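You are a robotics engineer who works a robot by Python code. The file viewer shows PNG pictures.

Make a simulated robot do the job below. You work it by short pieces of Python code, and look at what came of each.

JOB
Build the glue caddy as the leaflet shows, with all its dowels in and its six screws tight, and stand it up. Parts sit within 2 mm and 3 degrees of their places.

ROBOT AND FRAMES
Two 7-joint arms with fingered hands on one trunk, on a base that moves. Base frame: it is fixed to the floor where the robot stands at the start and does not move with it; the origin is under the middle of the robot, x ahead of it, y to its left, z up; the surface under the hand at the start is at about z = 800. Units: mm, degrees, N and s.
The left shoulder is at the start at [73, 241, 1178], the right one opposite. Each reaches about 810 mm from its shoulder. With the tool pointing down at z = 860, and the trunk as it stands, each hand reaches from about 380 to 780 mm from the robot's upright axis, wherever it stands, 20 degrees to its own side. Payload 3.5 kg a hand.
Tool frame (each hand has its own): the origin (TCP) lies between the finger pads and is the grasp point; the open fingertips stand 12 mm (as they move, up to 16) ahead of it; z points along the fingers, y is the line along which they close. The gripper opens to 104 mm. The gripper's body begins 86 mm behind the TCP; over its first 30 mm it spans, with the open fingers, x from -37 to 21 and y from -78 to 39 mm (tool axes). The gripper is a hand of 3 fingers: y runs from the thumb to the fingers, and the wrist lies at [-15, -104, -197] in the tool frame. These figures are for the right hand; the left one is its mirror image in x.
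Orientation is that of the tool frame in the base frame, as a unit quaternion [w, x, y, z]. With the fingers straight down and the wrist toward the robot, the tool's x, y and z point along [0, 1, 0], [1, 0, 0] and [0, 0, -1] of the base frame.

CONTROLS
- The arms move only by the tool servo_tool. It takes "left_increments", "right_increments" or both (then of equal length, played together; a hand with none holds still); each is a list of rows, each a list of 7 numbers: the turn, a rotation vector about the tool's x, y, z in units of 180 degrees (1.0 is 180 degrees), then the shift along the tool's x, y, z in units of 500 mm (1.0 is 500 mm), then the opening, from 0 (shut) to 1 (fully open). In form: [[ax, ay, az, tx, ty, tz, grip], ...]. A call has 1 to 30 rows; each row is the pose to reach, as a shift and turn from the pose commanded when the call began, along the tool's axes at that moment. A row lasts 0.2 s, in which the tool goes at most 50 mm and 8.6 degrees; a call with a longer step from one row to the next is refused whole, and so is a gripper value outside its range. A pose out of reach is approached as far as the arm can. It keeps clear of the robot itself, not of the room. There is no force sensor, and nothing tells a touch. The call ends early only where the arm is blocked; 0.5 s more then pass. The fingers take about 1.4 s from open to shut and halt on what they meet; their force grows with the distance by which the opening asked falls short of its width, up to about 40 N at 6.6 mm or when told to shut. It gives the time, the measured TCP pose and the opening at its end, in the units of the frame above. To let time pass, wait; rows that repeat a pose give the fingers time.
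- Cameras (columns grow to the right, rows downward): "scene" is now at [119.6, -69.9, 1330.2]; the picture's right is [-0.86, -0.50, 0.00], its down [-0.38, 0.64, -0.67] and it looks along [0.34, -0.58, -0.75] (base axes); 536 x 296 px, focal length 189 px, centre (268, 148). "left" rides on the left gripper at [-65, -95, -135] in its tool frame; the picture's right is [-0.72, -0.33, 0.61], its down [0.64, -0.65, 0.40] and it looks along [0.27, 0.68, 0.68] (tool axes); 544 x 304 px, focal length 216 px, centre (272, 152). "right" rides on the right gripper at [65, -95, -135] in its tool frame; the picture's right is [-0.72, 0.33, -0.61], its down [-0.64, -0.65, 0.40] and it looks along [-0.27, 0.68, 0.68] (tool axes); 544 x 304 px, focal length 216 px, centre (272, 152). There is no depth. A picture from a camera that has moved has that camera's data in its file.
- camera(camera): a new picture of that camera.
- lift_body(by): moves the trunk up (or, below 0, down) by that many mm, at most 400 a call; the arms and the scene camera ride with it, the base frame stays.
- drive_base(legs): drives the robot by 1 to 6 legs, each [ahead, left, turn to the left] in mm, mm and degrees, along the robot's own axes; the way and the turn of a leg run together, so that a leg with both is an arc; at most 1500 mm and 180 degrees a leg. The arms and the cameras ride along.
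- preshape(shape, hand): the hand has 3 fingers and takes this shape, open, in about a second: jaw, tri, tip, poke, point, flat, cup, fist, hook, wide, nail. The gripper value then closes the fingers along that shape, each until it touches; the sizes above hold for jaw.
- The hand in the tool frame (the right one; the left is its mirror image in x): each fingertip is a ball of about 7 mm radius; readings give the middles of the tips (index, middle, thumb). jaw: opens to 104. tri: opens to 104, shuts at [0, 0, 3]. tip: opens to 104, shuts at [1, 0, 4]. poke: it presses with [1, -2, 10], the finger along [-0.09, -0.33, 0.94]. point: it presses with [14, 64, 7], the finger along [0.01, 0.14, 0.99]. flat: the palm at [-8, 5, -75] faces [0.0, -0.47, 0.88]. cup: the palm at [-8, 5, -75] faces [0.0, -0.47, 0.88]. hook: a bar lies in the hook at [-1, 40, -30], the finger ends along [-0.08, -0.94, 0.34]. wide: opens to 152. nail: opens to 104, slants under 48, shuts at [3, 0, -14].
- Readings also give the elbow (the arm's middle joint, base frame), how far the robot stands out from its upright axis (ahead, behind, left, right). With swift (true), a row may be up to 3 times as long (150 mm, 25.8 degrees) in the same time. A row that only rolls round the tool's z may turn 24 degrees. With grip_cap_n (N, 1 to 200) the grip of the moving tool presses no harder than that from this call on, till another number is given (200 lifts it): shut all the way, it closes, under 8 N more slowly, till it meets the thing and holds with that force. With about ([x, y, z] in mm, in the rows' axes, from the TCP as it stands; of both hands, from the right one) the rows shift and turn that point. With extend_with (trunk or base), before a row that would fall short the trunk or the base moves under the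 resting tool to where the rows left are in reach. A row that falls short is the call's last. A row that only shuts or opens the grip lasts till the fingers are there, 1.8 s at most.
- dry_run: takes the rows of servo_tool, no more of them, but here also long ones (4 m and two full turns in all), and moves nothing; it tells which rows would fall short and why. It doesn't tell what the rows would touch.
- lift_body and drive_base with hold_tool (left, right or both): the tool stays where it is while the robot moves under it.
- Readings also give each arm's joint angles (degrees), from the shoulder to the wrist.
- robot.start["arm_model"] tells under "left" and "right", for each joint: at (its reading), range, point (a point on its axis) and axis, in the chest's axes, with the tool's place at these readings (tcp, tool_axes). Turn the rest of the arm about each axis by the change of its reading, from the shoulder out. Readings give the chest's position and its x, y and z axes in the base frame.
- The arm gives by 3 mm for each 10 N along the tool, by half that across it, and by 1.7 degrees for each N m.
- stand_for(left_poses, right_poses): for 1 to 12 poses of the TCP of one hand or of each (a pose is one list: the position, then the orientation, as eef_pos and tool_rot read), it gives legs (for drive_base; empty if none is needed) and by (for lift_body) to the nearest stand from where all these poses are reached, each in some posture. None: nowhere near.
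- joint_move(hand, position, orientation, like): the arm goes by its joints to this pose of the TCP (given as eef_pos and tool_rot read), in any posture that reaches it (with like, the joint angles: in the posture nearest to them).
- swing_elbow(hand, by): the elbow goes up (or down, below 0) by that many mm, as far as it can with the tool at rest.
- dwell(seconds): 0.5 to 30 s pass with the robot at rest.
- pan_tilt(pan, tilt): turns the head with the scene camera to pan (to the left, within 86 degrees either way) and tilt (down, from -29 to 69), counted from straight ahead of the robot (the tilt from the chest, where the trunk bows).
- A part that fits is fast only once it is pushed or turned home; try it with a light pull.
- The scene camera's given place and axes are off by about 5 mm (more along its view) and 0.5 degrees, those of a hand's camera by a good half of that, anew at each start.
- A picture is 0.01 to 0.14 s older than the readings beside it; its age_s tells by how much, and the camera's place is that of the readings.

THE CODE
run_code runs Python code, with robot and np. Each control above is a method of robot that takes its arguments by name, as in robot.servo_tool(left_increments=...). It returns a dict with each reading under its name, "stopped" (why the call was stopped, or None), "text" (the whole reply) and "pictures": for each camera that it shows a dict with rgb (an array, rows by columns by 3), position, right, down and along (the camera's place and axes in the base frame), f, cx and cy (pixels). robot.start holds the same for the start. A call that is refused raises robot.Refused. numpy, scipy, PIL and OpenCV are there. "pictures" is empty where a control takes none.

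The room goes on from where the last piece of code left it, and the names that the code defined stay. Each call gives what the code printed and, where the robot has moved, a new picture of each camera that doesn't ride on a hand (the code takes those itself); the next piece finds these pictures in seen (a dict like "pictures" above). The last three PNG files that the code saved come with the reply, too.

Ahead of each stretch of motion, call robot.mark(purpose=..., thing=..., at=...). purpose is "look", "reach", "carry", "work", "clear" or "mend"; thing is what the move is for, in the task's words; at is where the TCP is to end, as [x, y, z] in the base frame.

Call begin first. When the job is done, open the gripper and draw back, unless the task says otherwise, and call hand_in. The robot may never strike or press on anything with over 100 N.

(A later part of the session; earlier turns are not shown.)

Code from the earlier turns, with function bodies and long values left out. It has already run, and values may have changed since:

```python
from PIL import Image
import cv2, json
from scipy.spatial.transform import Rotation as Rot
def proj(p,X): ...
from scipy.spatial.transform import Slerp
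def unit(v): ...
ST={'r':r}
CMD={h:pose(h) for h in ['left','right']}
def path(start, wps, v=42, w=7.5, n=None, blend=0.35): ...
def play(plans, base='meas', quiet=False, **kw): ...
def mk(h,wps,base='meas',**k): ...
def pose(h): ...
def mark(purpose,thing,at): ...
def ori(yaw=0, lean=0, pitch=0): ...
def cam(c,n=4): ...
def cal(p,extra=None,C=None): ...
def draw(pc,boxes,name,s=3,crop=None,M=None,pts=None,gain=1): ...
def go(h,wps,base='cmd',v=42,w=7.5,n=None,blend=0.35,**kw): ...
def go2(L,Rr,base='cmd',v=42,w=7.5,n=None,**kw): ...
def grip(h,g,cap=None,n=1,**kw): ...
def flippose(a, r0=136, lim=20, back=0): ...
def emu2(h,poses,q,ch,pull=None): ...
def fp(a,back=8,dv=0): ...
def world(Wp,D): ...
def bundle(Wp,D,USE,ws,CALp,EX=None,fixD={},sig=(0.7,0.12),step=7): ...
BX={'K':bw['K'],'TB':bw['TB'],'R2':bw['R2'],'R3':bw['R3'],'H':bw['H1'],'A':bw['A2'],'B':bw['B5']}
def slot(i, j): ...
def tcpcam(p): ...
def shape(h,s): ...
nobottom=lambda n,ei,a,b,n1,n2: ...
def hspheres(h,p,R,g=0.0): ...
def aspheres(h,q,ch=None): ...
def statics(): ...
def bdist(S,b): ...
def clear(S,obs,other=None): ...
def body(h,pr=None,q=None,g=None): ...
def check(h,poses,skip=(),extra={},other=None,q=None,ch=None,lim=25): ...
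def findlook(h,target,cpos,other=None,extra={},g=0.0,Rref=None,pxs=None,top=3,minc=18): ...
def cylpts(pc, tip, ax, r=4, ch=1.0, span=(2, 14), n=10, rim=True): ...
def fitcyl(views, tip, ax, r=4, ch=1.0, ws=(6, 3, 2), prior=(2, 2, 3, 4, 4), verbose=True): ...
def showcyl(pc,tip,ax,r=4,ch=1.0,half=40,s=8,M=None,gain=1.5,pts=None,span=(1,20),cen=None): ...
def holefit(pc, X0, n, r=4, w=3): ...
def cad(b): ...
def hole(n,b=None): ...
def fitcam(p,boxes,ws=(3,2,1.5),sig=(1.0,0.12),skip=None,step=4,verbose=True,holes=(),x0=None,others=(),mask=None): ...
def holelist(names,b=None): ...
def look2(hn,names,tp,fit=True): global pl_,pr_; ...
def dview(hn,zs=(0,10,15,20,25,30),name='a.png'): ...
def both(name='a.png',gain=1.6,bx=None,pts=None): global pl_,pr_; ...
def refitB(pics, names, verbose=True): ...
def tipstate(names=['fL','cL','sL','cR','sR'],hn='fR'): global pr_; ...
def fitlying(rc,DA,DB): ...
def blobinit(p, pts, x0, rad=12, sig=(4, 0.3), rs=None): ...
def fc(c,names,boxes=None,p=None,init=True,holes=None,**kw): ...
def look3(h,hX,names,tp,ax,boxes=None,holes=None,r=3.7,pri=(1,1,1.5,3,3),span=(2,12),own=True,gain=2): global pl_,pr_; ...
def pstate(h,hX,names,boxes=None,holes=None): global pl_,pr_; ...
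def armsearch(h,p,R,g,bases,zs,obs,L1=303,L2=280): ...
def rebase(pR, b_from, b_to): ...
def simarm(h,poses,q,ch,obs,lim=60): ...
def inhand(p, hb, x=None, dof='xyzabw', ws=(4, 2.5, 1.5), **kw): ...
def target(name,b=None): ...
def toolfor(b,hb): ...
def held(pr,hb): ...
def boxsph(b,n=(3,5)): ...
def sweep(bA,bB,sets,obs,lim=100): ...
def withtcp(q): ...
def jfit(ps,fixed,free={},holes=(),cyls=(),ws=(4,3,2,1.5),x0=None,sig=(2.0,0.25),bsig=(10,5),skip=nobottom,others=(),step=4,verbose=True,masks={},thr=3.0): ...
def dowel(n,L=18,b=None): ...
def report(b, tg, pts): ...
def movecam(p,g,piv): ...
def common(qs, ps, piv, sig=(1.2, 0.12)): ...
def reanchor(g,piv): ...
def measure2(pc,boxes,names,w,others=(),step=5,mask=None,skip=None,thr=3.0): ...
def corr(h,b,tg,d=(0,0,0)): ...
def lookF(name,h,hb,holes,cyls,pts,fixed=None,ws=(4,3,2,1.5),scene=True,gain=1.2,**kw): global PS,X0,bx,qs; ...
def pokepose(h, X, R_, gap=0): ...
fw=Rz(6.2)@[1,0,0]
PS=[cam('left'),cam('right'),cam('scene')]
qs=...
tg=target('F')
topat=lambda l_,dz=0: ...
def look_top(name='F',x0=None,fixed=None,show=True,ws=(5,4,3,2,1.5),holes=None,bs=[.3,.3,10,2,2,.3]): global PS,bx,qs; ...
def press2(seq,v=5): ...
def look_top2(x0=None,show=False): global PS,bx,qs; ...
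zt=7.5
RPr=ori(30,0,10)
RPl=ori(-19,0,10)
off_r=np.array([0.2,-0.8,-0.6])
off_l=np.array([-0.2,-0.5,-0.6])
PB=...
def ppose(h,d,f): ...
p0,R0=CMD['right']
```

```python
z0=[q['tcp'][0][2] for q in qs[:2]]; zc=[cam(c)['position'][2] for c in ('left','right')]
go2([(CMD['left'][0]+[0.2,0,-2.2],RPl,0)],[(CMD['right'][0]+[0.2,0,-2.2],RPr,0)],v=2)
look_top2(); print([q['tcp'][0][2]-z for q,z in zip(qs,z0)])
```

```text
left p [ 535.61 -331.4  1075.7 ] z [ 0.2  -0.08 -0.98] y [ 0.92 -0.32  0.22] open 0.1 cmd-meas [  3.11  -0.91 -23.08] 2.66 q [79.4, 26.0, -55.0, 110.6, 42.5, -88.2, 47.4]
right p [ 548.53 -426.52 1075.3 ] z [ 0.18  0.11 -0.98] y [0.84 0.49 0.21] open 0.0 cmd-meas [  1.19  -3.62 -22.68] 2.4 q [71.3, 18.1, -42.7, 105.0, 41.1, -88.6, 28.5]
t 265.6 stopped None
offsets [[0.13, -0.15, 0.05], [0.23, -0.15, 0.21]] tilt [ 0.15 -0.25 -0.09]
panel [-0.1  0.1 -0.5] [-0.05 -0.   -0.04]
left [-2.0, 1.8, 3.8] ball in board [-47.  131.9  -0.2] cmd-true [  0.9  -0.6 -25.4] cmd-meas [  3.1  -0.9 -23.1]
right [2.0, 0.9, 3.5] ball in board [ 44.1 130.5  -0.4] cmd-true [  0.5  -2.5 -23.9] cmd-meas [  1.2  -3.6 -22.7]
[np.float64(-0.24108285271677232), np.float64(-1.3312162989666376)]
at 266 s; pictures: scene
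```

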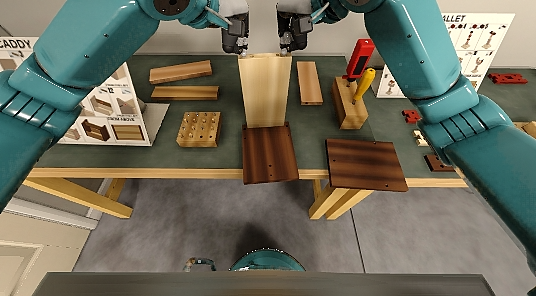

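```python
BX['F']=target('F'); hdB=np.degrees(np.arctan2(-cad(BX['B'])[1][1,1],-cad(BX['B'])[1][0,1])); print(hdB)
def hfine(h,p,R,g=0.0):
    # finer spheres for the three-finger hand (left layout, mirrored for the right)
    S=[]
    for x in (-9,8.6):
        for y,z,r,k in ((5.5,3.8,7,52),(11,-4,7.2,50),(17,-12,8.3,47),(24,-24,8.3,42),(30,-37,9.3,36),(32,-55,9.3,22),(32,-75,11,6)): S.append([x*(1+max(0,-z-20)/150),y+k*g,z,r])
    for y,z,r,k in ((-7,3,7,51),(-13,-5,7.5,46),(-20,-14,9,40),(-28,-32,9,28),(-35,-50,12,17),(-32,-72,19,6)): S.append([0,y-k*g,z,r])
    for y,z in ((20,-84),(0,-94),(-20,-105),(-40,-115)):
        for x in (-9,13): S.append([x,y,z,15])
    S+=[[8,-55,-130,32],[12,-75,-160,42],[15,-104,-197,52],[-65,-97,-138,25],[-35,-90,-150,18]]
    S=np.array(S,float)
    if h=='right': S[:,0]*=-1
    return np.c_[p+S[:,:3]@R.T,S[:,3]]
hc=hole('cR')
for yw in (-50,-58,-66):
    for ln in (10,13,16,19):
        R_=ori(hdB+yw,ln); p=hc+[0,0,24]-R_@[0,2.5,3.5]; d=bdist(hfine('left',p,R_),BX['F']); print(yw,ln,'tips',d[[7,14]].round(1),'fingers',d[[8,9,10,11,12,13,15,16,17,18,19]].min().round(1),'palm',d[20:28].min().round(1),'wrist',d[28:].min().round(1))
```

```text
6.205192523309218
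-50 10 tips [-1.2  1.4] fingers 3.7 palm -3.1 wrist 18.7
-50 13 tips [-1.1  1.4] fingers 4.0 palm 1.9 wrist 24.0
-50 16 tips [-1.1  1.4] fingers 4.3 palm 6.9 wrist 29.3
-50 19 tips [-1.   1.4] fingers 4.7 palm 11.9 wrist 34.5
-58 10 tips [0.  0.2] fingers 4.0 palm -3.7 wrist 13.4
-58 13 tips [0.1 0.2] fingers 4.3 palm 1.2 wrist 19.3
-58 16 tips [0.1 0.2] fingers 4.7 palm 6.2 wrist 25.2
-58 19 tips [0.2 0.2] fingers 5.1 palm 11.2 wrist 30.9
-66 10 tips [ 1.3 -1. ] fingers 2.2 palm -4.2 wrist 6.7
-66 13 tips [ 1.3 -1. ] fingers 2.6 palm 0.5 wrist 13.7
-66 16 tips [ 1.3 -1. ] fingers 2.9 palm 5.5 wrist 20.0
-66 19 tips [ 1.4 -1. ] fingers 3.3 palm 10.4 wrist 26.2
at 266 s; pictures: none, as the robot has not moved
```

```python
RC=ori(hdB-58,14.5); gp=np.array([-0.2,2.3,3.5])
sl=slot(1,0); pK=sl+[0,0,9.3]-RC@gp; pC=hc+[0,0,26]-RC@gp
pl0,Rl0=CMD['left']; pr0,Rr0=CMD['right']
Lw=[(pl0+[2,0,40],Rl0,0),(pl0+[-20,85,30],Rl0,0),(pK+[-10,20,130],RC,0),(pK+[0,0,55],RC,0)]
Lp=mk('left',Lw,'cmd'); ql=check('left',Lp[2:],lim=40)
ql=check('left',path((pK,RC,0),[(pK+[0,0,50],RC,0),(pC+[-40,10,30],RC,0),(pC,RC,0)]),q=ql,lim=40,other=np.array([[0,0,0,1.]]))
oth=body('left',(pC,RC),ql,0.2)
for cp in ([465,-545,880],[440,-530,875],[480,-570,890],[420,-540,890]):
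    print(cp); res=findlook('right',hc+[0,0,8],np.array(cp,float),other=oth,g=0.0,top=2,Rref=ori(20,45,10),minc=12)
```

```text
left rows 9 ikerr 0.0 jmargin 26 q [ 60.  47. -58. 110.  54. -63.  -1.] elbow [ 233.   54. 1059.] {'F': (35, 0)}
left rows 9 ikerr 0.0 jmargin 28 q [ 64.   5. -69.  79.  32. -64.  11.] elbow [ 307. -150. 1023.] {'table': (34, 8), 'Kp': (8, 0), 'B': (16, 8), 'F': (-7, 3)}
[465, -545, 880]
turn 52 clear 20 66 (124, 150) [ 633. -496.  845.] [ 0.53  0.41 -0.74] jm 58
turn 56 clear 24 57 (74, 150) [ 639. -514.  861.] [ 0.63  0.38 -0.67] jm 54
[440, -530, 875]
turn 48 clear 14 36 (124, 150) [ 613. -526.  832.] [ 0.59  0.36 -0.72] jm 47
turn 55 clear 25 31 (74, 150) [ 614. -547.  843.] [ 0.68  0.29 -0.67] jm 40
[480, -570, 890]
turn 62 clear 12 55 (124, 150) [ 631. -479.  866.] [ 0.49  0.48 -0.73] jm 40
turn 63 clear 20 71 (104, 80) [ 646. -518.  855.] [ 0.57  0.25 -0.78] jm 55
[420, -540, 890]
turn 46 clear 14 26 (144, 230) [ 593. -510.  864.] [ 0.6   0.59 -0.54] jm 51
turn 49 clear 26 52 (124, 150) [ 592. -541.  844.] [ 0.59  0.32 -0.74] jm 50
at 266 s; pictures: none, as the robot has not moved
```

```python
res=findlook('right',hc+[0,0,8],np.array([462,-543,884.]),other=oth,g=0.0,top=1,Rref=ori(20,45,10),minc=18); pR,RR=res[0]
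Rm=Slerp([0,1],Rot.from_matrix([Rr0,RR]))
Rw=[(pr0+[2,0,40],Rr0,0),(pr0+[15,-85,30],Rm(0.15).as_matrix(),0),(np.array([600,-510,960.]),Rm(0.7).as_matrix(),0),(pR,RR,0)]
Rp=mk('right',Rw,'cmd'); check('right',Rp[2:],other=np.array([[0,0,0,1.]]),lim=45)
mark('reach','corner dowel in the block',pK)
go2(Lw,Rw)
shape('left','tri')
go('left',[(pK+[0,0,17],RC,0.16)],v=14,grip_cap_n=5)
print(ST['r']['left_fingertips'])
def khol(empty): return [(slot(*ij),np.array([0,0,1.]),4.4) for ij in empty]
l=cam('left'); lc=fitcam(l,{'K':BX['K']},skip=nobottom,sig=(2,0.15),ws=(5,3,2,1.5)); t,R_=lc['tcp']; print(t-CMD['left'][0])
top=sl+[0,0,14]
(tq,aq),M=fitcyl([(lc,(np.zeros(3),np.eye(3)),(2,11),True)],top,np.array([0,0,1.]),r=3.8,prior=(2,2,.3,2,2),ws=(3,2)); print(tq-top)
a=draw(lc,{'K':BX['K']},None,2,pts=[slot(i,j) for i in range(4) for j in range(4)]+[t+R_@f for f in ST['r']['left_fingertips']]); b=showcyl(lc,tq,aq,M=M[0],r=3.8,half=38,span=(1,14),gain=1)
Image.fromarray(np.hstack([a,b])).save('a.png')
```

```text
turn 52 clear 22 70 (124, 150) [ 630. -499.  847.] [ 0.54  0.38 -0.75] jm 57
right rows 8 ikerr 0.0 jmargin 29 q [ 49.  34. -60.  77.  59.  -1.  -9.] elbow [ 242. -780.  994.] {'table': (30, 7), 'TB': (28, 7), 'yellow': (44, 7), 'R3': (29, 7), 'F': (38, 0)}
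left p [ 510.03 -212.47  901.  ] z [ 0.19  0.15 -0.97] y [ 0.61 -0.79 -0.  ] open 0.1 cmd-meas [1.73 1.25 1.94] 0.34 q [60.5, 48.3, -59.0, 111.6, 53.3, -62.5, -0.4]
right p [ 629.6  -498.97  848.5 ] z [ 0.54  0.38 -0.75] y [0.58 0.47 0.66] open 0.0 cmd-meas [ 0.84 -0.15 -1.56] 0.15 q [45.3, 33.1, -54.0, 79.6, 64.2, -4.9, -18.1]
t 268.2 stopped None
tri 95.4 [[-8.1, 54.6, 4.2], [9.2, 54.4, 5.4], [0.3, -55.4, 3.3]]
left p [ 510.43 -210.48  865.1 ] z [ 0.19  0.15 -0.97] y [ 0.62 -0.79 -0.  ] open 29.0 cmd-meas [ 1.33 -0.74 -0.16] 0.26 q [56.5, 47.8, -60.3, 109.2, 49.9, -58.0, -1.1]
t 270.5 stopped None
[[-9.1, 20.3, 3.9], [9.3, 20.7, 3.5], [0.2, -21.2, 2.7]]
camfit left [-0.87 -1.54  4.73  0.11  0.09  0.03] n 55 med 0.22 holes 0 []
[ 3.4  -2.21 -0.71]
cyl tip [ 515.09 -212.34  849.23] axis [-0. -0.  1.] sd [0.52 0.28 0.3  1.78 1.99] n [24]
[1.37 0.26 0.03]
at 271 s; pictures: scene, a.png
```

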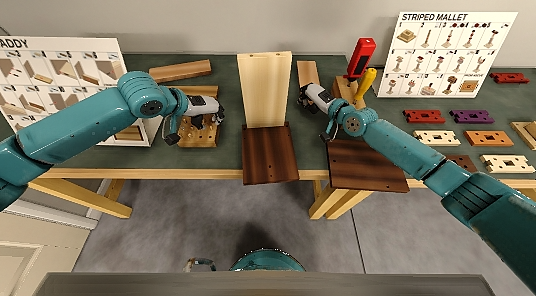

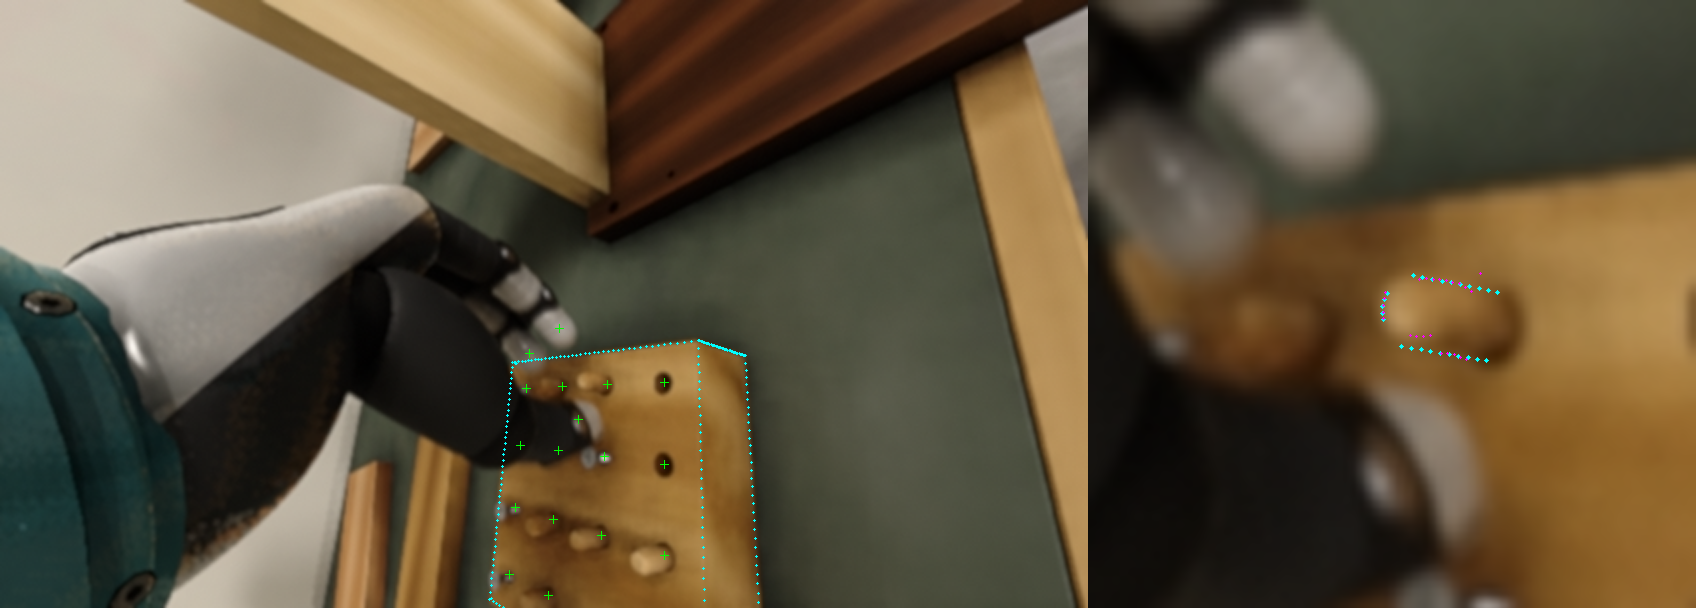

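```python
qs,bx=jfit([l],{'B':BX['B'],'F':BX['F']},{'K':BX['K']},holes=holelist(['cL','sL']),ws=(6,4,3,2,1.5),sig=(1.5,0.15),bsig={'K':[6,6,.01,.01,.01,1]}); print(bx['K'][0]-BX['K'][0])
d_=sl+[0.7,0.1,0]-(lc['tcp'][0]); BX['K']=bx['K']
pK2=CMD['left'][0]+d_+[0,0,9.3]-RC@gp; print(pK2-pK)
go('left',[(pK2+[0,0,9],RC,0.16),(pK2,RC,0.16)],v=6,n=4)
print(ST['r']['left_fingertips'])
l=cam('left'); lc=fitcam(l,{'K':BX['K']},skip=nobottom,sig=(2,0.15),ws=(3,2,1.5),holes=khol([(0,0),(0,1)])); t,R_=lc['tcp']; sl=slot(1,0)
print('tips over block',[(t+R_@f-sl).round(1) for f in ST['r']['left_fingertips']],'dowel in tool',R_.T@(sl+[0.7,0,9.3]-t))
Image.fromarray(showcyl(lc,sl+[0.7,0,14],np.array([0,0,1.]),r=3.8,half=38,span=(1,14),gain=1,pts=[t+R_@f for f in ST['r']['left_fingertips']])).save('a.png')
```

```text
left [ 1.19 -0.88  2.13  0.06  0.11  0.01] [(205, 0.09), (4, 0.12), 0]
K sd [0.39 0.25 0.01 0.01 0.01 0.25]
[-3.56  1.9   0.  ]
[-2.7   2.31  0.71]
left p [ 507.83 -208.82  849.5 ] z [ 0.2   0.15 -0.97] y [ 0.62 -0.79  0.  ] open 17.3 cmd-meas [ 1.22 -0.09 -0.85] 0.23 q [54.7, 47.8, -60.7, 108.4, 48.4, -56.0, -1.3]
t 272.0 stopped None
[[-9.2, 15.1, 4.5], [9.3, 16.0, 3.8], [0.3, -15.5, 3.6]]
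camfit left [ 0.41 -0.27  2.02  0.02  0.02  0.11] n 54 med 0.5 holes 1 [0.3]
tips over block [array([  3.2, -16.8,   6.4]), array([17.7, -6.6, 11.7]), array([-8.5, 12.8,  9.5])] dowel in tool [-0.33  0.29  3.68]
at 272 s; pictures: scene, a.png
```

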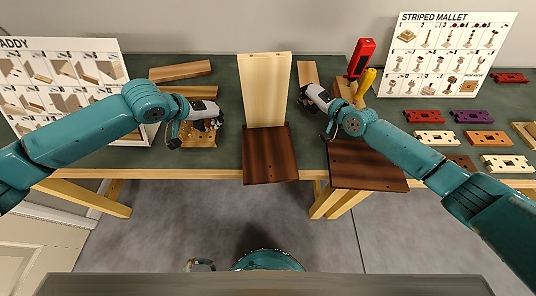

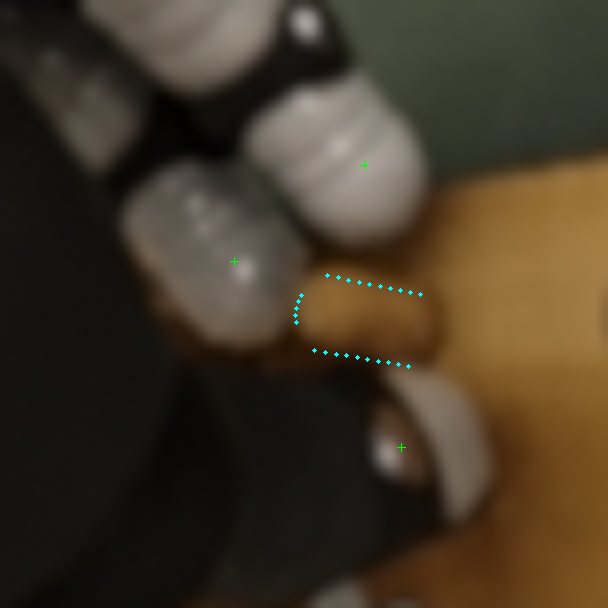

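```python
p0=CMD['left'][0]+RC@[0,-0.9,0]+[0,0,0.3]
play({'left':[(p0,RC,0.16)]},'cmd',quiet=True)
grip('left',0,cap=5)
mark('carry','corner dowel to its hole in the end panel',pC)
play({'left':[(p0+[0,0,z],RC,0) for z in (4,10,17,24,32,40)]},'cmd')
print(ST['r']['left_fingertips'])
l=cam('left'); lc=withtcp(cal(l)); t,R_=lc['tcp']; axC=RC.T@[0,0,-1.]; tpC=gp+axC*25.3
Image.fromarray(showcyl(lc,t+R_@tpC,R_@axC,r=3.8,half=38,span=(1,29),gain=1.2,pts=[t+R_@f for f in ST['r']['left_fingertips']])).save('a.png')
```

```text
left p [ 509.15 -209.16  851.5 ] z [ 0.2   0.14 -0.97] y [ 0.61 -0.79  0.01] open 1.1 cmd-meas [-0.65  0.95 -2.55] 0.73 q [54.6, 48.0, -60.6, 108.6, 48.5, -55.6, -1.3]
t 273.7 stopped None
tips [[-8.6, 9.5, 4.8], [9.2, 3.2, 2.8], [-0.2, -8.5, 3.4]]
left p [ 507.02 -207.85  887.7 ] z [ 0.2   0.15 -0.97] y [ 0.62 -0.79  0.  ] open 0.0 cmd-meas [ 1.48 -0.36  1.25] 0.15 q [58.3, 49.1, -58.8, 111.8, 52.2, -61.0, -0.8]
t 275.3 stopped None
[[-7.4, 2.9, 2.6], [9.2, 0.4, 2.5], [0.2, -5.1, 1.2]]
at 275 s; pictures: scene, a.png
```

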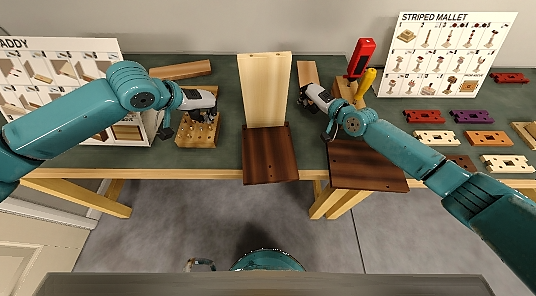

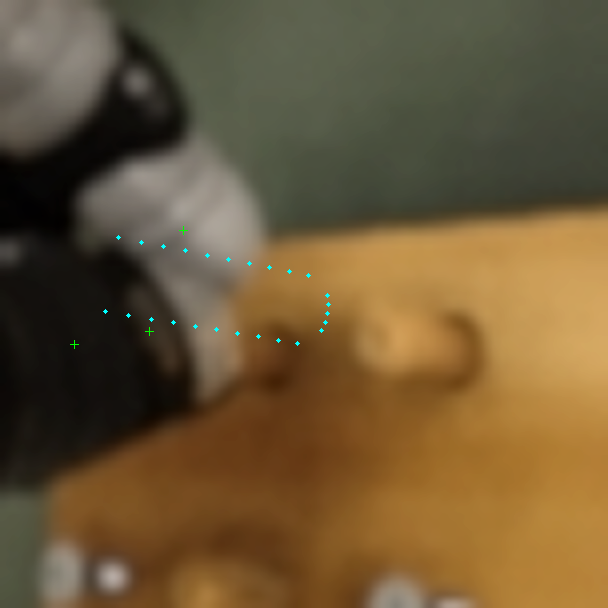

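```python
l=cam('left'); lc=fitcam(l,{'K':BX['K']},skip=nobottom,sig=(2,0.15),ws=(4,3,2,1.5),holes=khol([(0,0),(0,1)])); t,R_=lc['tcp']; offL=CMD['left'][0]-t; print(offL)
(tq,aq),M=fitcyl([(lc,(np.zeros(3),np.eye(3)),(2,11),True)],sl+[0,0,14],np.array([0,0,1.]),r=3.8,prior=(2,2,.3,2,2),ws=(3,2)); print(tq-sl)
RV=ori(hdB-58); pV=sl+[0.3,0,12.4]-RV@[-0.2,2.0,0]+offL
mark('mend','grip the corner dowel again, upright',pV)
play({'left':[(CMD['left'][0],RC,0.16)]},'cmd',quiet=True)
go('left',[(pV+[0,0,15],RV,0.16),(pV+[0,0,1],RV,0.16)],v=10,w=5)
l=cam('left'); lc=fitcam(l,{'K':BX['K']},skip=nobottom,sig=(2,0.15),ws=(4,3,2,1.5),holes=khol([(0,0),(0,1)])); t,R_=lc['tcp']
(tq,aq),M=fitcyl([(lc,(np.zeros(3),np.eye(3)),(2,11),True)],sl+[0,0,14],np.array([0,0,1.]),r=3.8,prior=(1,1,.3,2,2),ws=(3,2))
print('tips over block',[(t+R_@f-sl).round(1) for f in ST['r']['left_fingertips']],'dowel top in tool',R_.T@(tq-t),R_.T@(sl+[0,0,14]-t))
a=draw(lc,{'K':BX['K']},None,2,pts=[slot(i,j) for i in range(4) for j in range(4)]); b=showcyl(lc,tq,aq,M=M[0],r=3.8,half=38,span=(1,14),gain=1,pts=[t+R_@f for f in ST['r']['left_fingertips']])
Image.fromarray(np.hstack([a,b])).save('a.png')
```

```text
camfit left [-0.3  -2.98  4.69  0.01 -0.02 -0.13] n 53 med 0.26 holes 2 [0.3 0.2]
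[-2.26  3.4   2.81]
cyl tip [ 510.07 -211.58  849.19] axis [0.   0.01 1.  ] sd [0.49 0.31 0.3  1.77 1.99] n [24]
[-0.45 -0.76 13.99]
left p [ 506.25 -205.36  849.9 ] z [ 0.  0. -1.] y [ 0.62 -0.79  0.  ] open 18.0 cmd-meas [ 1.23 -0.37  1.51] 0.31 q [56.4, 47.1, -57.5, 98.3, 70.3, -56.6, -12.3]
t 278.0 stopped None
camfit left [ 0.27 -1.51  4.9   0.01 -0.   -0.13] n 60 med 0.23 holes 1 [0.1]
cyl tip [ 510.13 -210.85  849.17] axis [ 0.   -0.01  1.  ] sd [0.43 0.29 0.29 1.71 1.94] n [23]
tips over block [array([  4. , -14.9,   9.7]), array([16.2, -4.5,  9.9]), array([-8.8, 15.2, 11.2])] dowel top in tool [-2.1   1.21 -0.27] [-1.78  1.43 -0.3 ]
at 278 s; pictures: scene, a.png
```

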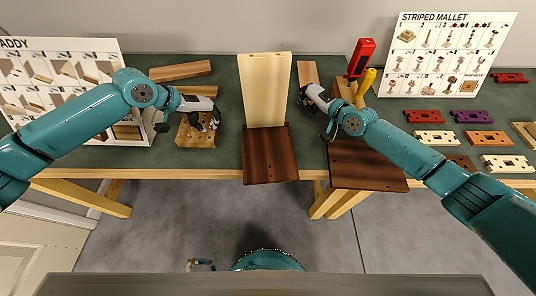

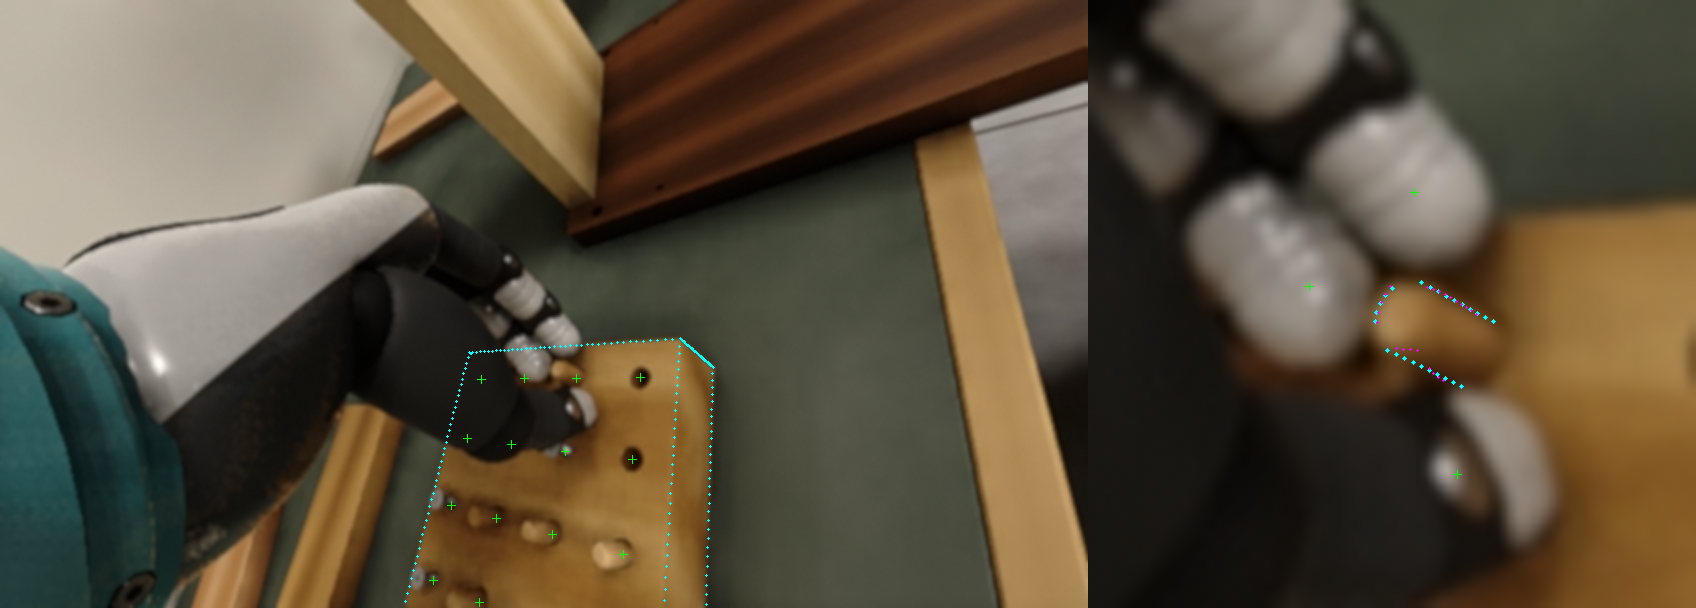

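```python
p0=CMD['left'][0]+RV@[-1.7,-0.6,0]+[0,0,-2.0]
play({'left':[(p0,RV,0.16)]*2},'cmd',quiet=True)
grip('left',0,cap=5)
play({'left':[(p0+[0,0,z],RV,0) for z in (2.5,5.5)]},'cmd')
print(ST['r']['left_fingertips'])
l=cam('left'); lc=fitcam(l,{'K':BX['K']},skip=nobottom,sig=(2,0.15),ws=(4,3,2,1.5),holes=khol([(0,0),(0,1)])); t,R_=lc['tcp']; print('slot in tool',R_.T@(sl-t))
Image.fromarray(showcyl(lc,sl,np.array([0,0,-1.]),r=3.8,half=38,span=(0,20),gain=1.2,pts=[t+R_@f for f in ST['r']['left_fingertips']])).save('a.png')
```

```text
left p [ 505.34 -206.04  847.2 ] z [ 0.  0. -1.] y [ 0.61 -0.79  0.  ] open 0.6 cmd-meas [ 0.43 -0.27  2.21] 0.38 q [56.0, 47.2, -57.6, 98.7, 69.9, -56.3, -11.9]
t 279.8 stopped None
tips [[-9.5, 6.2, 3.6], [8.6, 4.0, 3.4], [0.7, -7.9, 1.2]]
left p [ 504.63 -205.35  854.5 ] z [ 0.  0. -1.] y [ 0.62 -0.79  0.  ] open 0.2 cmd-meas [ 1.13 -0.96  0.41] 0.31 q [56.4, 47.6, -57.3, 99.4, 70.2, -57.0, -11.5]
t 280.8 stopped None
[[-8.7, 7.0, 4.0], [9.8, 2.4, 2.5], [0.7, -7.9, 1.2]]
camfit left [-1.55 -2.2   4.06  0.03 -0.04 -0.1 ] n 51 med 0.14 holes 1 [0.1]
slot in tool [ 0.74  2.38 17.81]
at 281 s; pictures: scene, a.png
```

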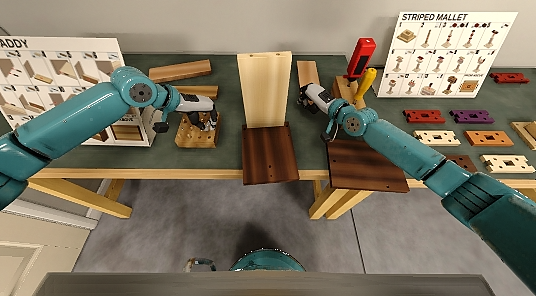

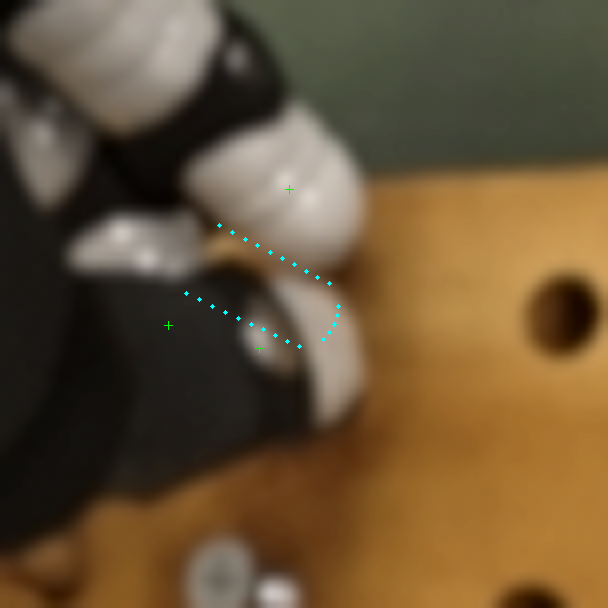

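```python
p0=CMD['left'][0].copy(); tpL=np.array([0.3,2.5,27.8]); axL=np.array([0,0,1.])
pC=hc+[0,0,7]-RC@tpL+[0.5,-0.5,-0.5]; xh=unit(RC[:,0]*[1,1,0])
Lp=[(p0+[0,0,z],RV,0) for z in (5,11,18,27)]
Lp+=path(Lp[-1],[(np.array([485,-260,895.]),RV,0),(np.array([470,-430,880.]),RC,0),(pC-xh*38+[0,0,8],RC,0),(pC-xh*3,RC,0)],v=36)
check('left',Lp[4:],lim=40); print([round(bdist(hfine('left',x[0],x[1]),BX['F']).min()) for x in Lp]); print([round(clear(hfine('left',x[0],x[1]),{},body('right',g=0))['other']) for x in Lp])
```

```text
left rows 11 ikerr 0.0 jmargin 28 q [ 65.   6. -72.  82.  32. -65.  15.] elbow [ 315. -148. 1026.] {'table': (38, 10), 'Kp': (25, 0), 'B': (20, 10), 'F': (5, 10), 'other': (20, 9)}
[71, 71, 71, 71, 56, 35, 14, 17, 26, 35, 42, 41, 35, 17, 6]
[258, 258, 259, 260, 247, 224, 198, 169, 135, 101, 67, 40, 26, 26, 26]
at 281 s; pictures: none, as the robot has not moved
```

```python
Lp=[(p0+[0,0,z],RV,0) for z in (5,11,18,27)]
Lp+=path(Lp[-1],[(np.array([468,-250,895.]),RV,0),(np.array([465,-425,880.]),RC,0),(pC-xh*38+[0,0,8],RC,0),(pC-xh*4,RC,0)],v=36)
print([round(bdist(hfine('left',x[0],x[1]),BX['F']).min()) for x in Lp])
mark('carry','corner dowel to its hole in the end panel',pC)
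play({'left':Lp},'cmd'); print(ST['r']['left_fingertips'])
FX={'B':BX['B'],'F':BX['F']}
def lookD(h,hX,names,tp,ax,fixed=None,r=3.75,pri=(1.2,1.2,2,5,5),span=(2,12),own=False,x0=None,ws=(4,3,2,1.5),wc=(4,3,2),gain=2,holes=None,full=False):
    global qs,PS
    PS=[cam('left'),cam('right')]; i=0 if h=='left' else 1
    qs,_=jfit(PS,fixed or FX,{},holes=holelist(names) if holes is None else holes,ws=ws,x0=x0,sig=(2,0.15),verbose=True); po,pt=qs[i],qs[1-i]; t,R_=po['tcp']
    (tq,aq),M=fitcyl([(pt,(t,R_),span,True)]+([(po,(t,R_),(1,5),False)] if own else []),tp,ax,r=r,prior=pri,ws=wc,verbose=False)
    print('tip',tq,'ax',aq.round(3),'world ax',(R_@aq).round(3),'tip-hole',t+R_@tq-hX,'cmd-true',CMD[h][0]-t)
    Image.fromarray(np.hstack([showcyl(po,t+R_@tq,R_@aq,r=r,pts=[hX],M=M[1] if own else None,gain=gain,span=(1,29)),showcyl(pt,t+R_@tq,R_@aq,r=r,pts=[hX],M=M[0],gain=gain,span=(1,29),cen=t+R_@(tq-aq*8))])).save('b.png')
    if full: Image.fromarray(np.vstack([draw(p,fixed or FX,None,2,gain=1.3) for p in qs])).save('a.png')
    return t,R_,tq,aq
t,R_,tq,aq=lookD('left',hc,['cR','sR'],tpL,axL,full=True)
```

```text
[71, 71, 71, 71, 61, 51, 31, 29, 37, 43, 47, 43, 35, 18, 6]
left p [ 530.9  -456.41  850.6 ] z [ 0.2   0.15 -0.97] y [ 0.62 -0.78  0.  ] open 0.2 cmd-meas [ 1.37 -1.45  0.94] 0.21 q [65.5, 6.0, -72.3, 82.6, 32.0, -65.5, 15.6]
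t 284.6 stopped None
[[-9.4, 5.3, 3.6], [9.4, 0.2, 3.2], [-0.2, -6.3, 1.5]]
left [-0.87 -0.03  1.14 -0.05 -0.02 -0.1 ] [(62, 0.05), (2, 0.05), 0]
right [ 0.2   0.12 -0.23  0.08 -0.09 -0.18] [(132, 0.14), (2, 0.12), 0]
tip [ 0.71  3.12 26.53] ax [0.01 0.03 1.  ] world ax [ 0.22  0.14 -0.97] tip-hole [-2.81 -3.14  9.45] cmd-true [ 0.61 -0.32 -1.62]
at 285 s; pictures: scene, b.png, a.png
```

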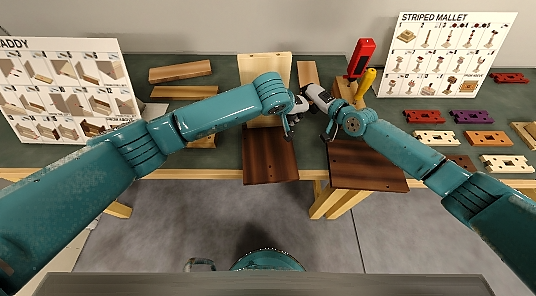

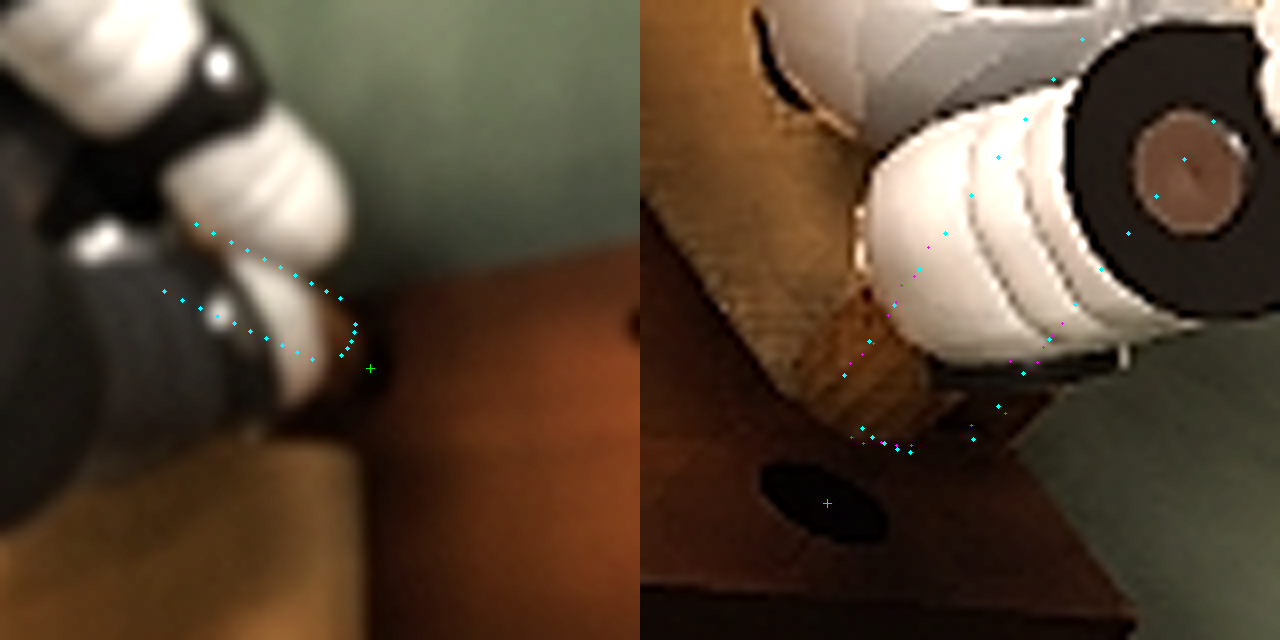

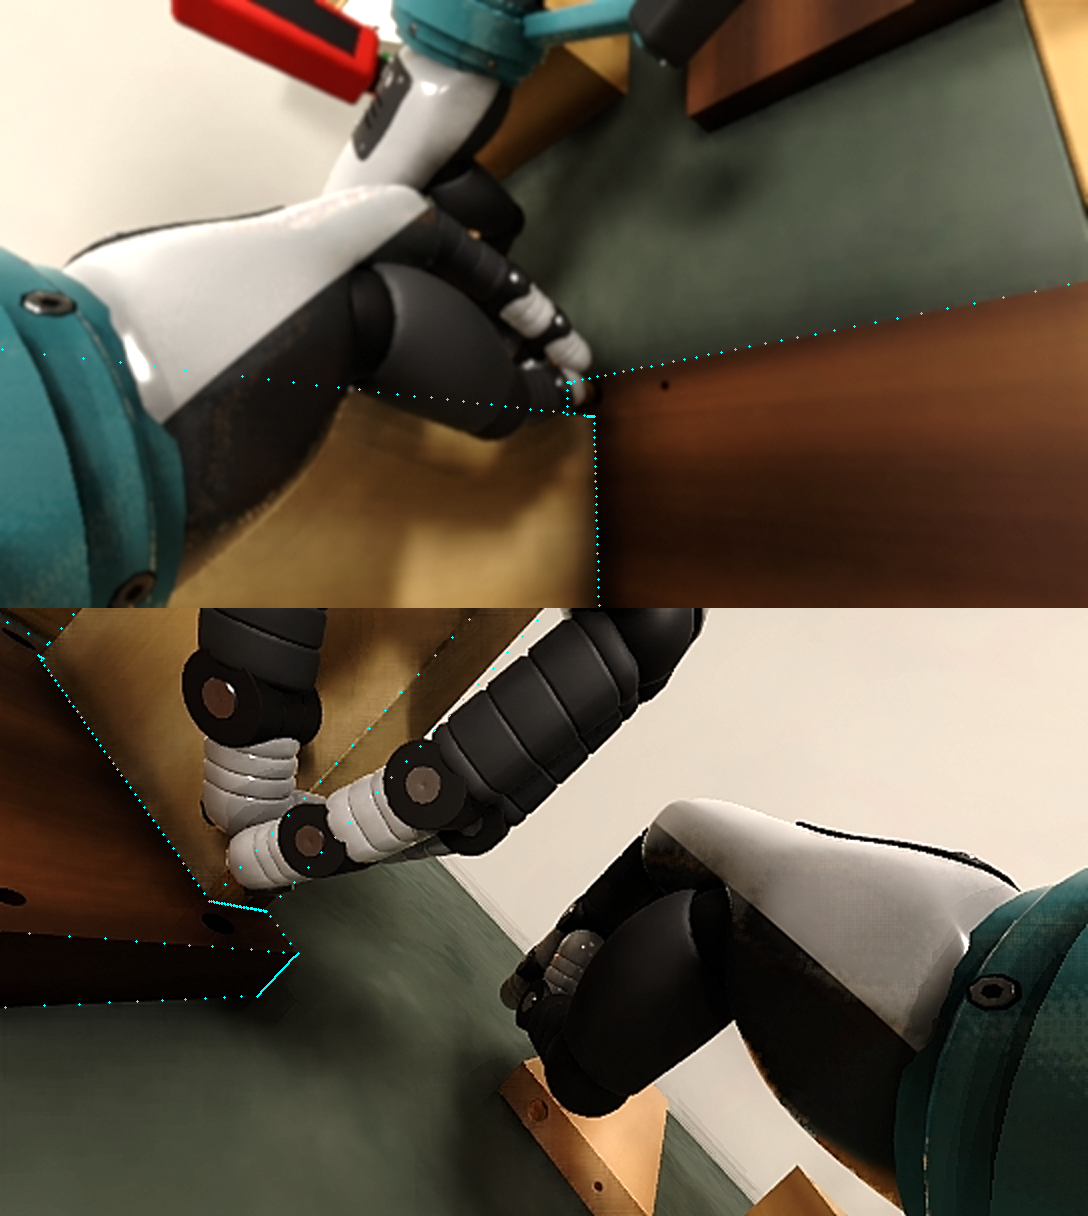

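```python
def zoom(p,X,half=24,s=13,gain=3,pts=None,cyl=None,r=3.75):
    uv0=proj(p,X).astype(int); x0=int(np.clip(uv0[0]-half,0,p['rgb'].shape[1]-2*half)); y0=int(np.clip(uv0[1]-half,0,p['rgb'].shape[0]-2*half))
    im=draw(p,{},None,s,(x0,y0,x0+2*half,y0+2*half),pts=pts,gain=gain)
    if cyl is not None:
        for uv in cylpts(p,cyl[0],cyl[1],r,1,(1,29))[0]: cv2.circle(im,tuple(int(round(k)) for k in ((uv[0]-x0+.5)*s-.5,(uv[1]-y0+.5)*s-.5)),2,(0,255,255),-1)
    return im,(x0,y0,s)
PS8=[cam('left',12),cam('right',12)]
for q,p in zip(qs,PS8): q['rgb']=p['rgb']
g0=np.array([0.2,3.4,3.0]); tp0=np.array([0.3,0.5,26.8]); ax0=unit(tp0-g0)
(tq,aq),M=fitcyl([(qs[1],(t,R_),(1.5,7),True),(qs[0],(t,R_),(1.5,4),False)],tp0,ax0,r=3.8,prior=(1.5,1.5,2,3,3),ws=(3,2)); print(t+R_@tq-hc,R_@aq)
Image.fromarray(np.hstack([zoom(p,t+R_@tq,cyl=(t+R_@tq,R_@aq),pts=[hc])[0] for p in qs])).save('a.png')
```

```text
cyl tip [ 1.02  0.09 27.99] axis [ 0.01 -0.12  0.99] sd [0.25 0.18 0.29 2.06 2.9 ] n [24, 10]
[-4.17 -0.37  8.1 ] [ 0.13  0.25 -0.96]
at 285 s; pictures: a.png
```

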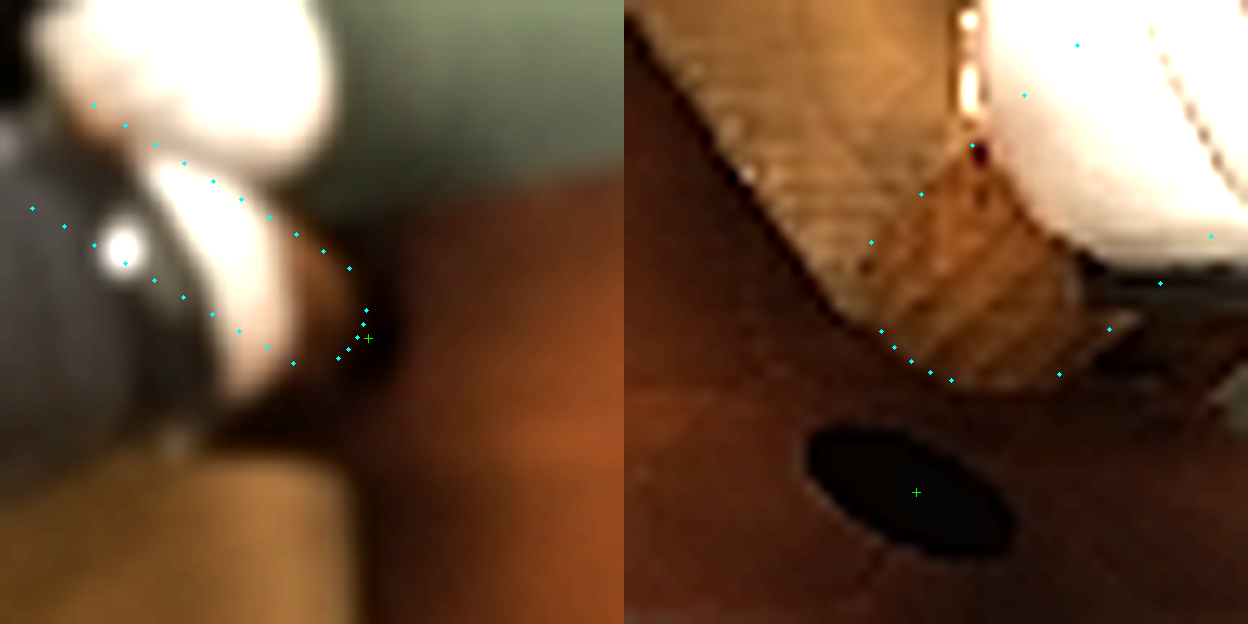

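```python
p0=CMD['left'][0].copy(); tpL,axL=tq,aq
go('left',[(p0+[4.0,0.3,-4.5],RC,0),(p0+[4.0,0.3,-8.3],RC,0)],v=4,grip_cap_n=4)
print(ST['r']['left_fingertips'])
x0_=[q['x'] for q in qs]
def lookZ(h,hX,tp,ax,names=['cR','sR'],fit=True,span=(2.5,7),pri=(1.2,1.2,1.5,3,3),fixed=None,holes=None,gain=3,own=True,x0=None,ws=(3,2,1.5),r=3.8):
    global qs,PS,x0_
    PS=[cam('left',8),cam('right',8)]; i=0 if h=='left' else 1
    qs,_=jfit(PS,fixed or FX,{},holes=holelist(names) if holes is None else holes,ws=ws,x0=x0 or x0_,sig=(2,0.15),verbose=False); x0_=[q['x'] for q in qs]; t,R_=qs[i]['tcp']; tq,aq=tp,ax
    print('no slip: tip-hole',t+R_@tp-hX,'cmd-true',CMD[h][0]-t)
    if fit:
        (tq,aq),M=fitcyl([(qs[1-i],(t,R_),span,True)]+([(qs[i],(t,R_),(1.5,4),False)] if own else []),tp,ax,r=r,prior=pri,ws=(3,2),verbose=False); print('fit: tip',tq,'tip-hole',t+R_@tq-hX,'world ax',(R_@aq).round(3))
    Image.fromarray(np.hstack([zoom(p,t+R_@(tq-aq*3),cyl=(t+R_@tq,R_@aq),pts=[hX],gain=gain,r=r)[0] for p in qs])).save('a.png'); return t,R_,tq,aq
t,R_,tq,aq=lookZ('left',hc,tpL,axL,names=['sR'],fit=False)
```

```text
left p [ 536.1  -456.51  842.9 ] z [ 0.2   0.15 -0.97] y [ 0.62 -0.78  0.  ] open 0.2 cmd-meas [ 0.17 -1.06  0.34] 0.25 q [65.0, 5.4, -72.5, 80.3, 31.8, -63.7, 14.8]
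t 285.8 stopped None
[[-9.0, 5.1, 5.0], [9.4, 0.2, 3.2], [-0.2, -6.3, 1.5]]
no slip: tip-hole [ 1.56 -0.79 -2.2 ] cmd-true [-1.1   0.37  0.39]
at 286 s; pictures: scene, a.png
```

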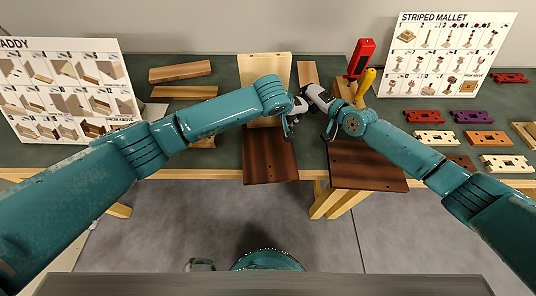

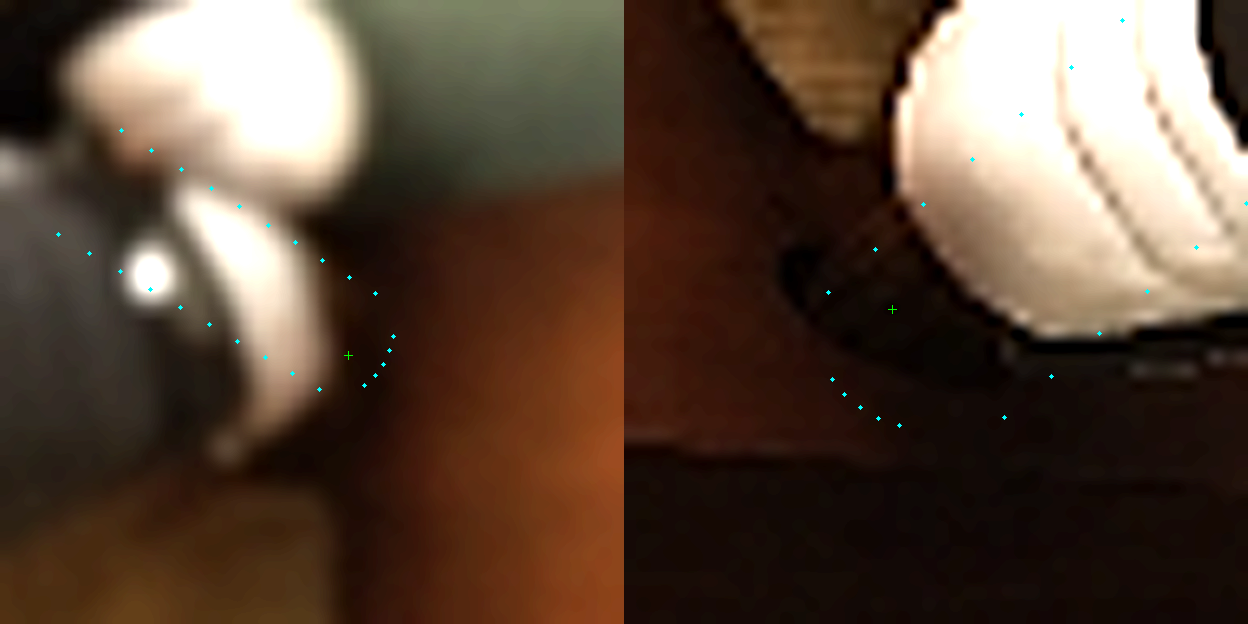

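```python
def camf(c,n=24):
    return np.mean([robot.camera(camera=c)['pictures'][c]['rgb'].astype(np.float32) for i in range(n)],0)
def bright(p,f,X,half=22,s=14,lo=0,hi=30,pts=None,cyl=None):
    q=dict(p); q['rgb']=(np.clip((f-lo)/(hi-lo),0,1)**0.8*255).astype(np.uint8); return zoom(q,X,half,s,1,pts,cyl)[0]
fr=camf('right'); fl=camf('left')
ring=[hc+4*np.array([np.cos(a),np.sin(a),0]) for a in np.linspace(0,6.28,12,endpoint=False)]
Image.fromarray(np.hstack([bright(qs[0],fl,hc+[0,0,3],pts=ring),bright(qs[1],fr,hc+[0,0,3],hi=22,pts=ring)])).save('a.png')
```

```text
at 286 s; pictures: a.png
```

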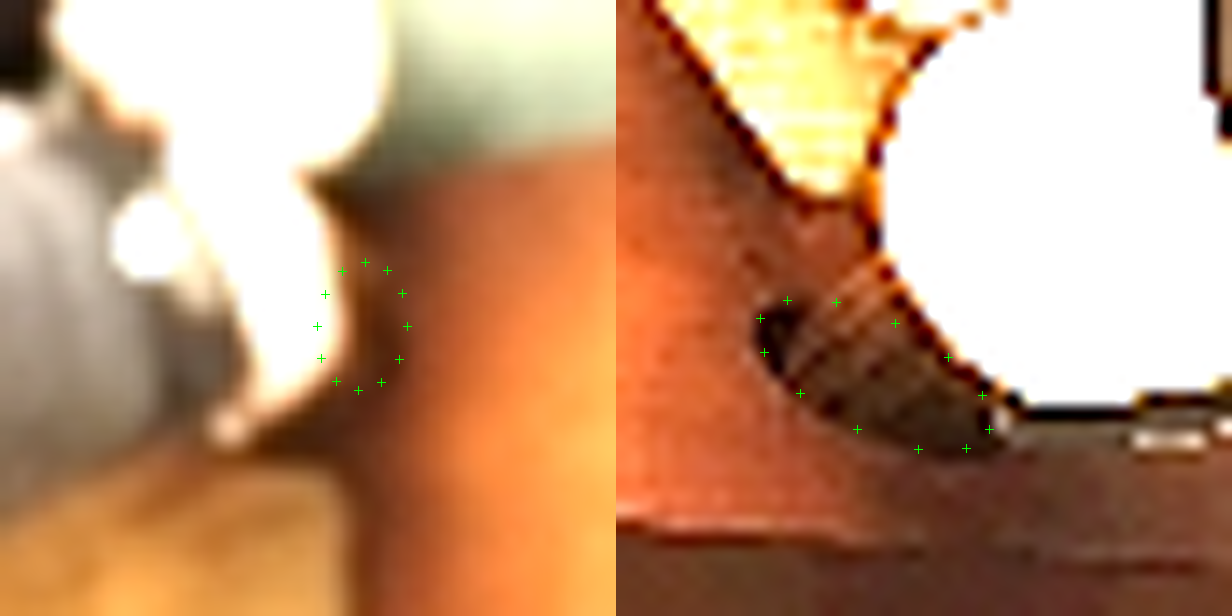

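```python
p0=CMD['left'][0].copy(); mark('work','stand the corner dowel up in its hole',p0+[2.2,6,-5])
play({'left':[(p0+d,RC,0) for d in ([0.3,1,-1.5],[0.9,2.6,-2.5],[1.5,4.3,-3.5],[2.1,5.8,-4.8])]},'cmd')
print(ST['r']['left_fingertips'])
PS=[cam('left',8),cam('right',8)]
qs,bx=jfit(PS,FX,{},holes=holelist(['sR']),x0=x0_,ws=(3,2,1.5),sig=(2,0.15))
fr=camf('right')
t,R_=pose('left'); print([(t+R_@f-hc).round(1) for f in ST['r']['left_fingertips']])
up=np.array([0,0,1.])
Image.fromarray(np.hstack([zoom(qs[1],hc+[0,0,15],half=44,s=7,gain=1.6,cyl=(hc+up*27,up))[0],bright(qs[1],fr,hc+[0,0,3],hi=22,pts=ring)])).save('a.png')
```

```text
left p [ 538.88 -452.93  839.7 ] z [ 0.2   0.15 -0.97] y [ 0.62 -0.78  0.01] open 0.2 cmd-meas [-0.51  1.17 -1.26] 0.34 q [64.7, 6.1, -72.4, 80.3, 31.9, -62.9, 14.3]
t 287.0 stopped None
[[-9.4, 1.7, 2.5], [9.4, 0.2, 3.2], [-0.1, -4.6, 2.1]]
left [ 0.62 -0.99  0.5   0.14 -0.    0.06] [(63, 0.1), (2, 0.05), 0]
right [ 0.13  0.51 -0.97 -0.07  0.1  -0.12] [(128, 0.2), 0, 0]
[array([-8.9, -7.2, 16.8]), array([ 4.6,  5.4, 20.7]), array([-5.8,  3.3, 19.4])]
at 287 s; pictures: scene, a.png
```

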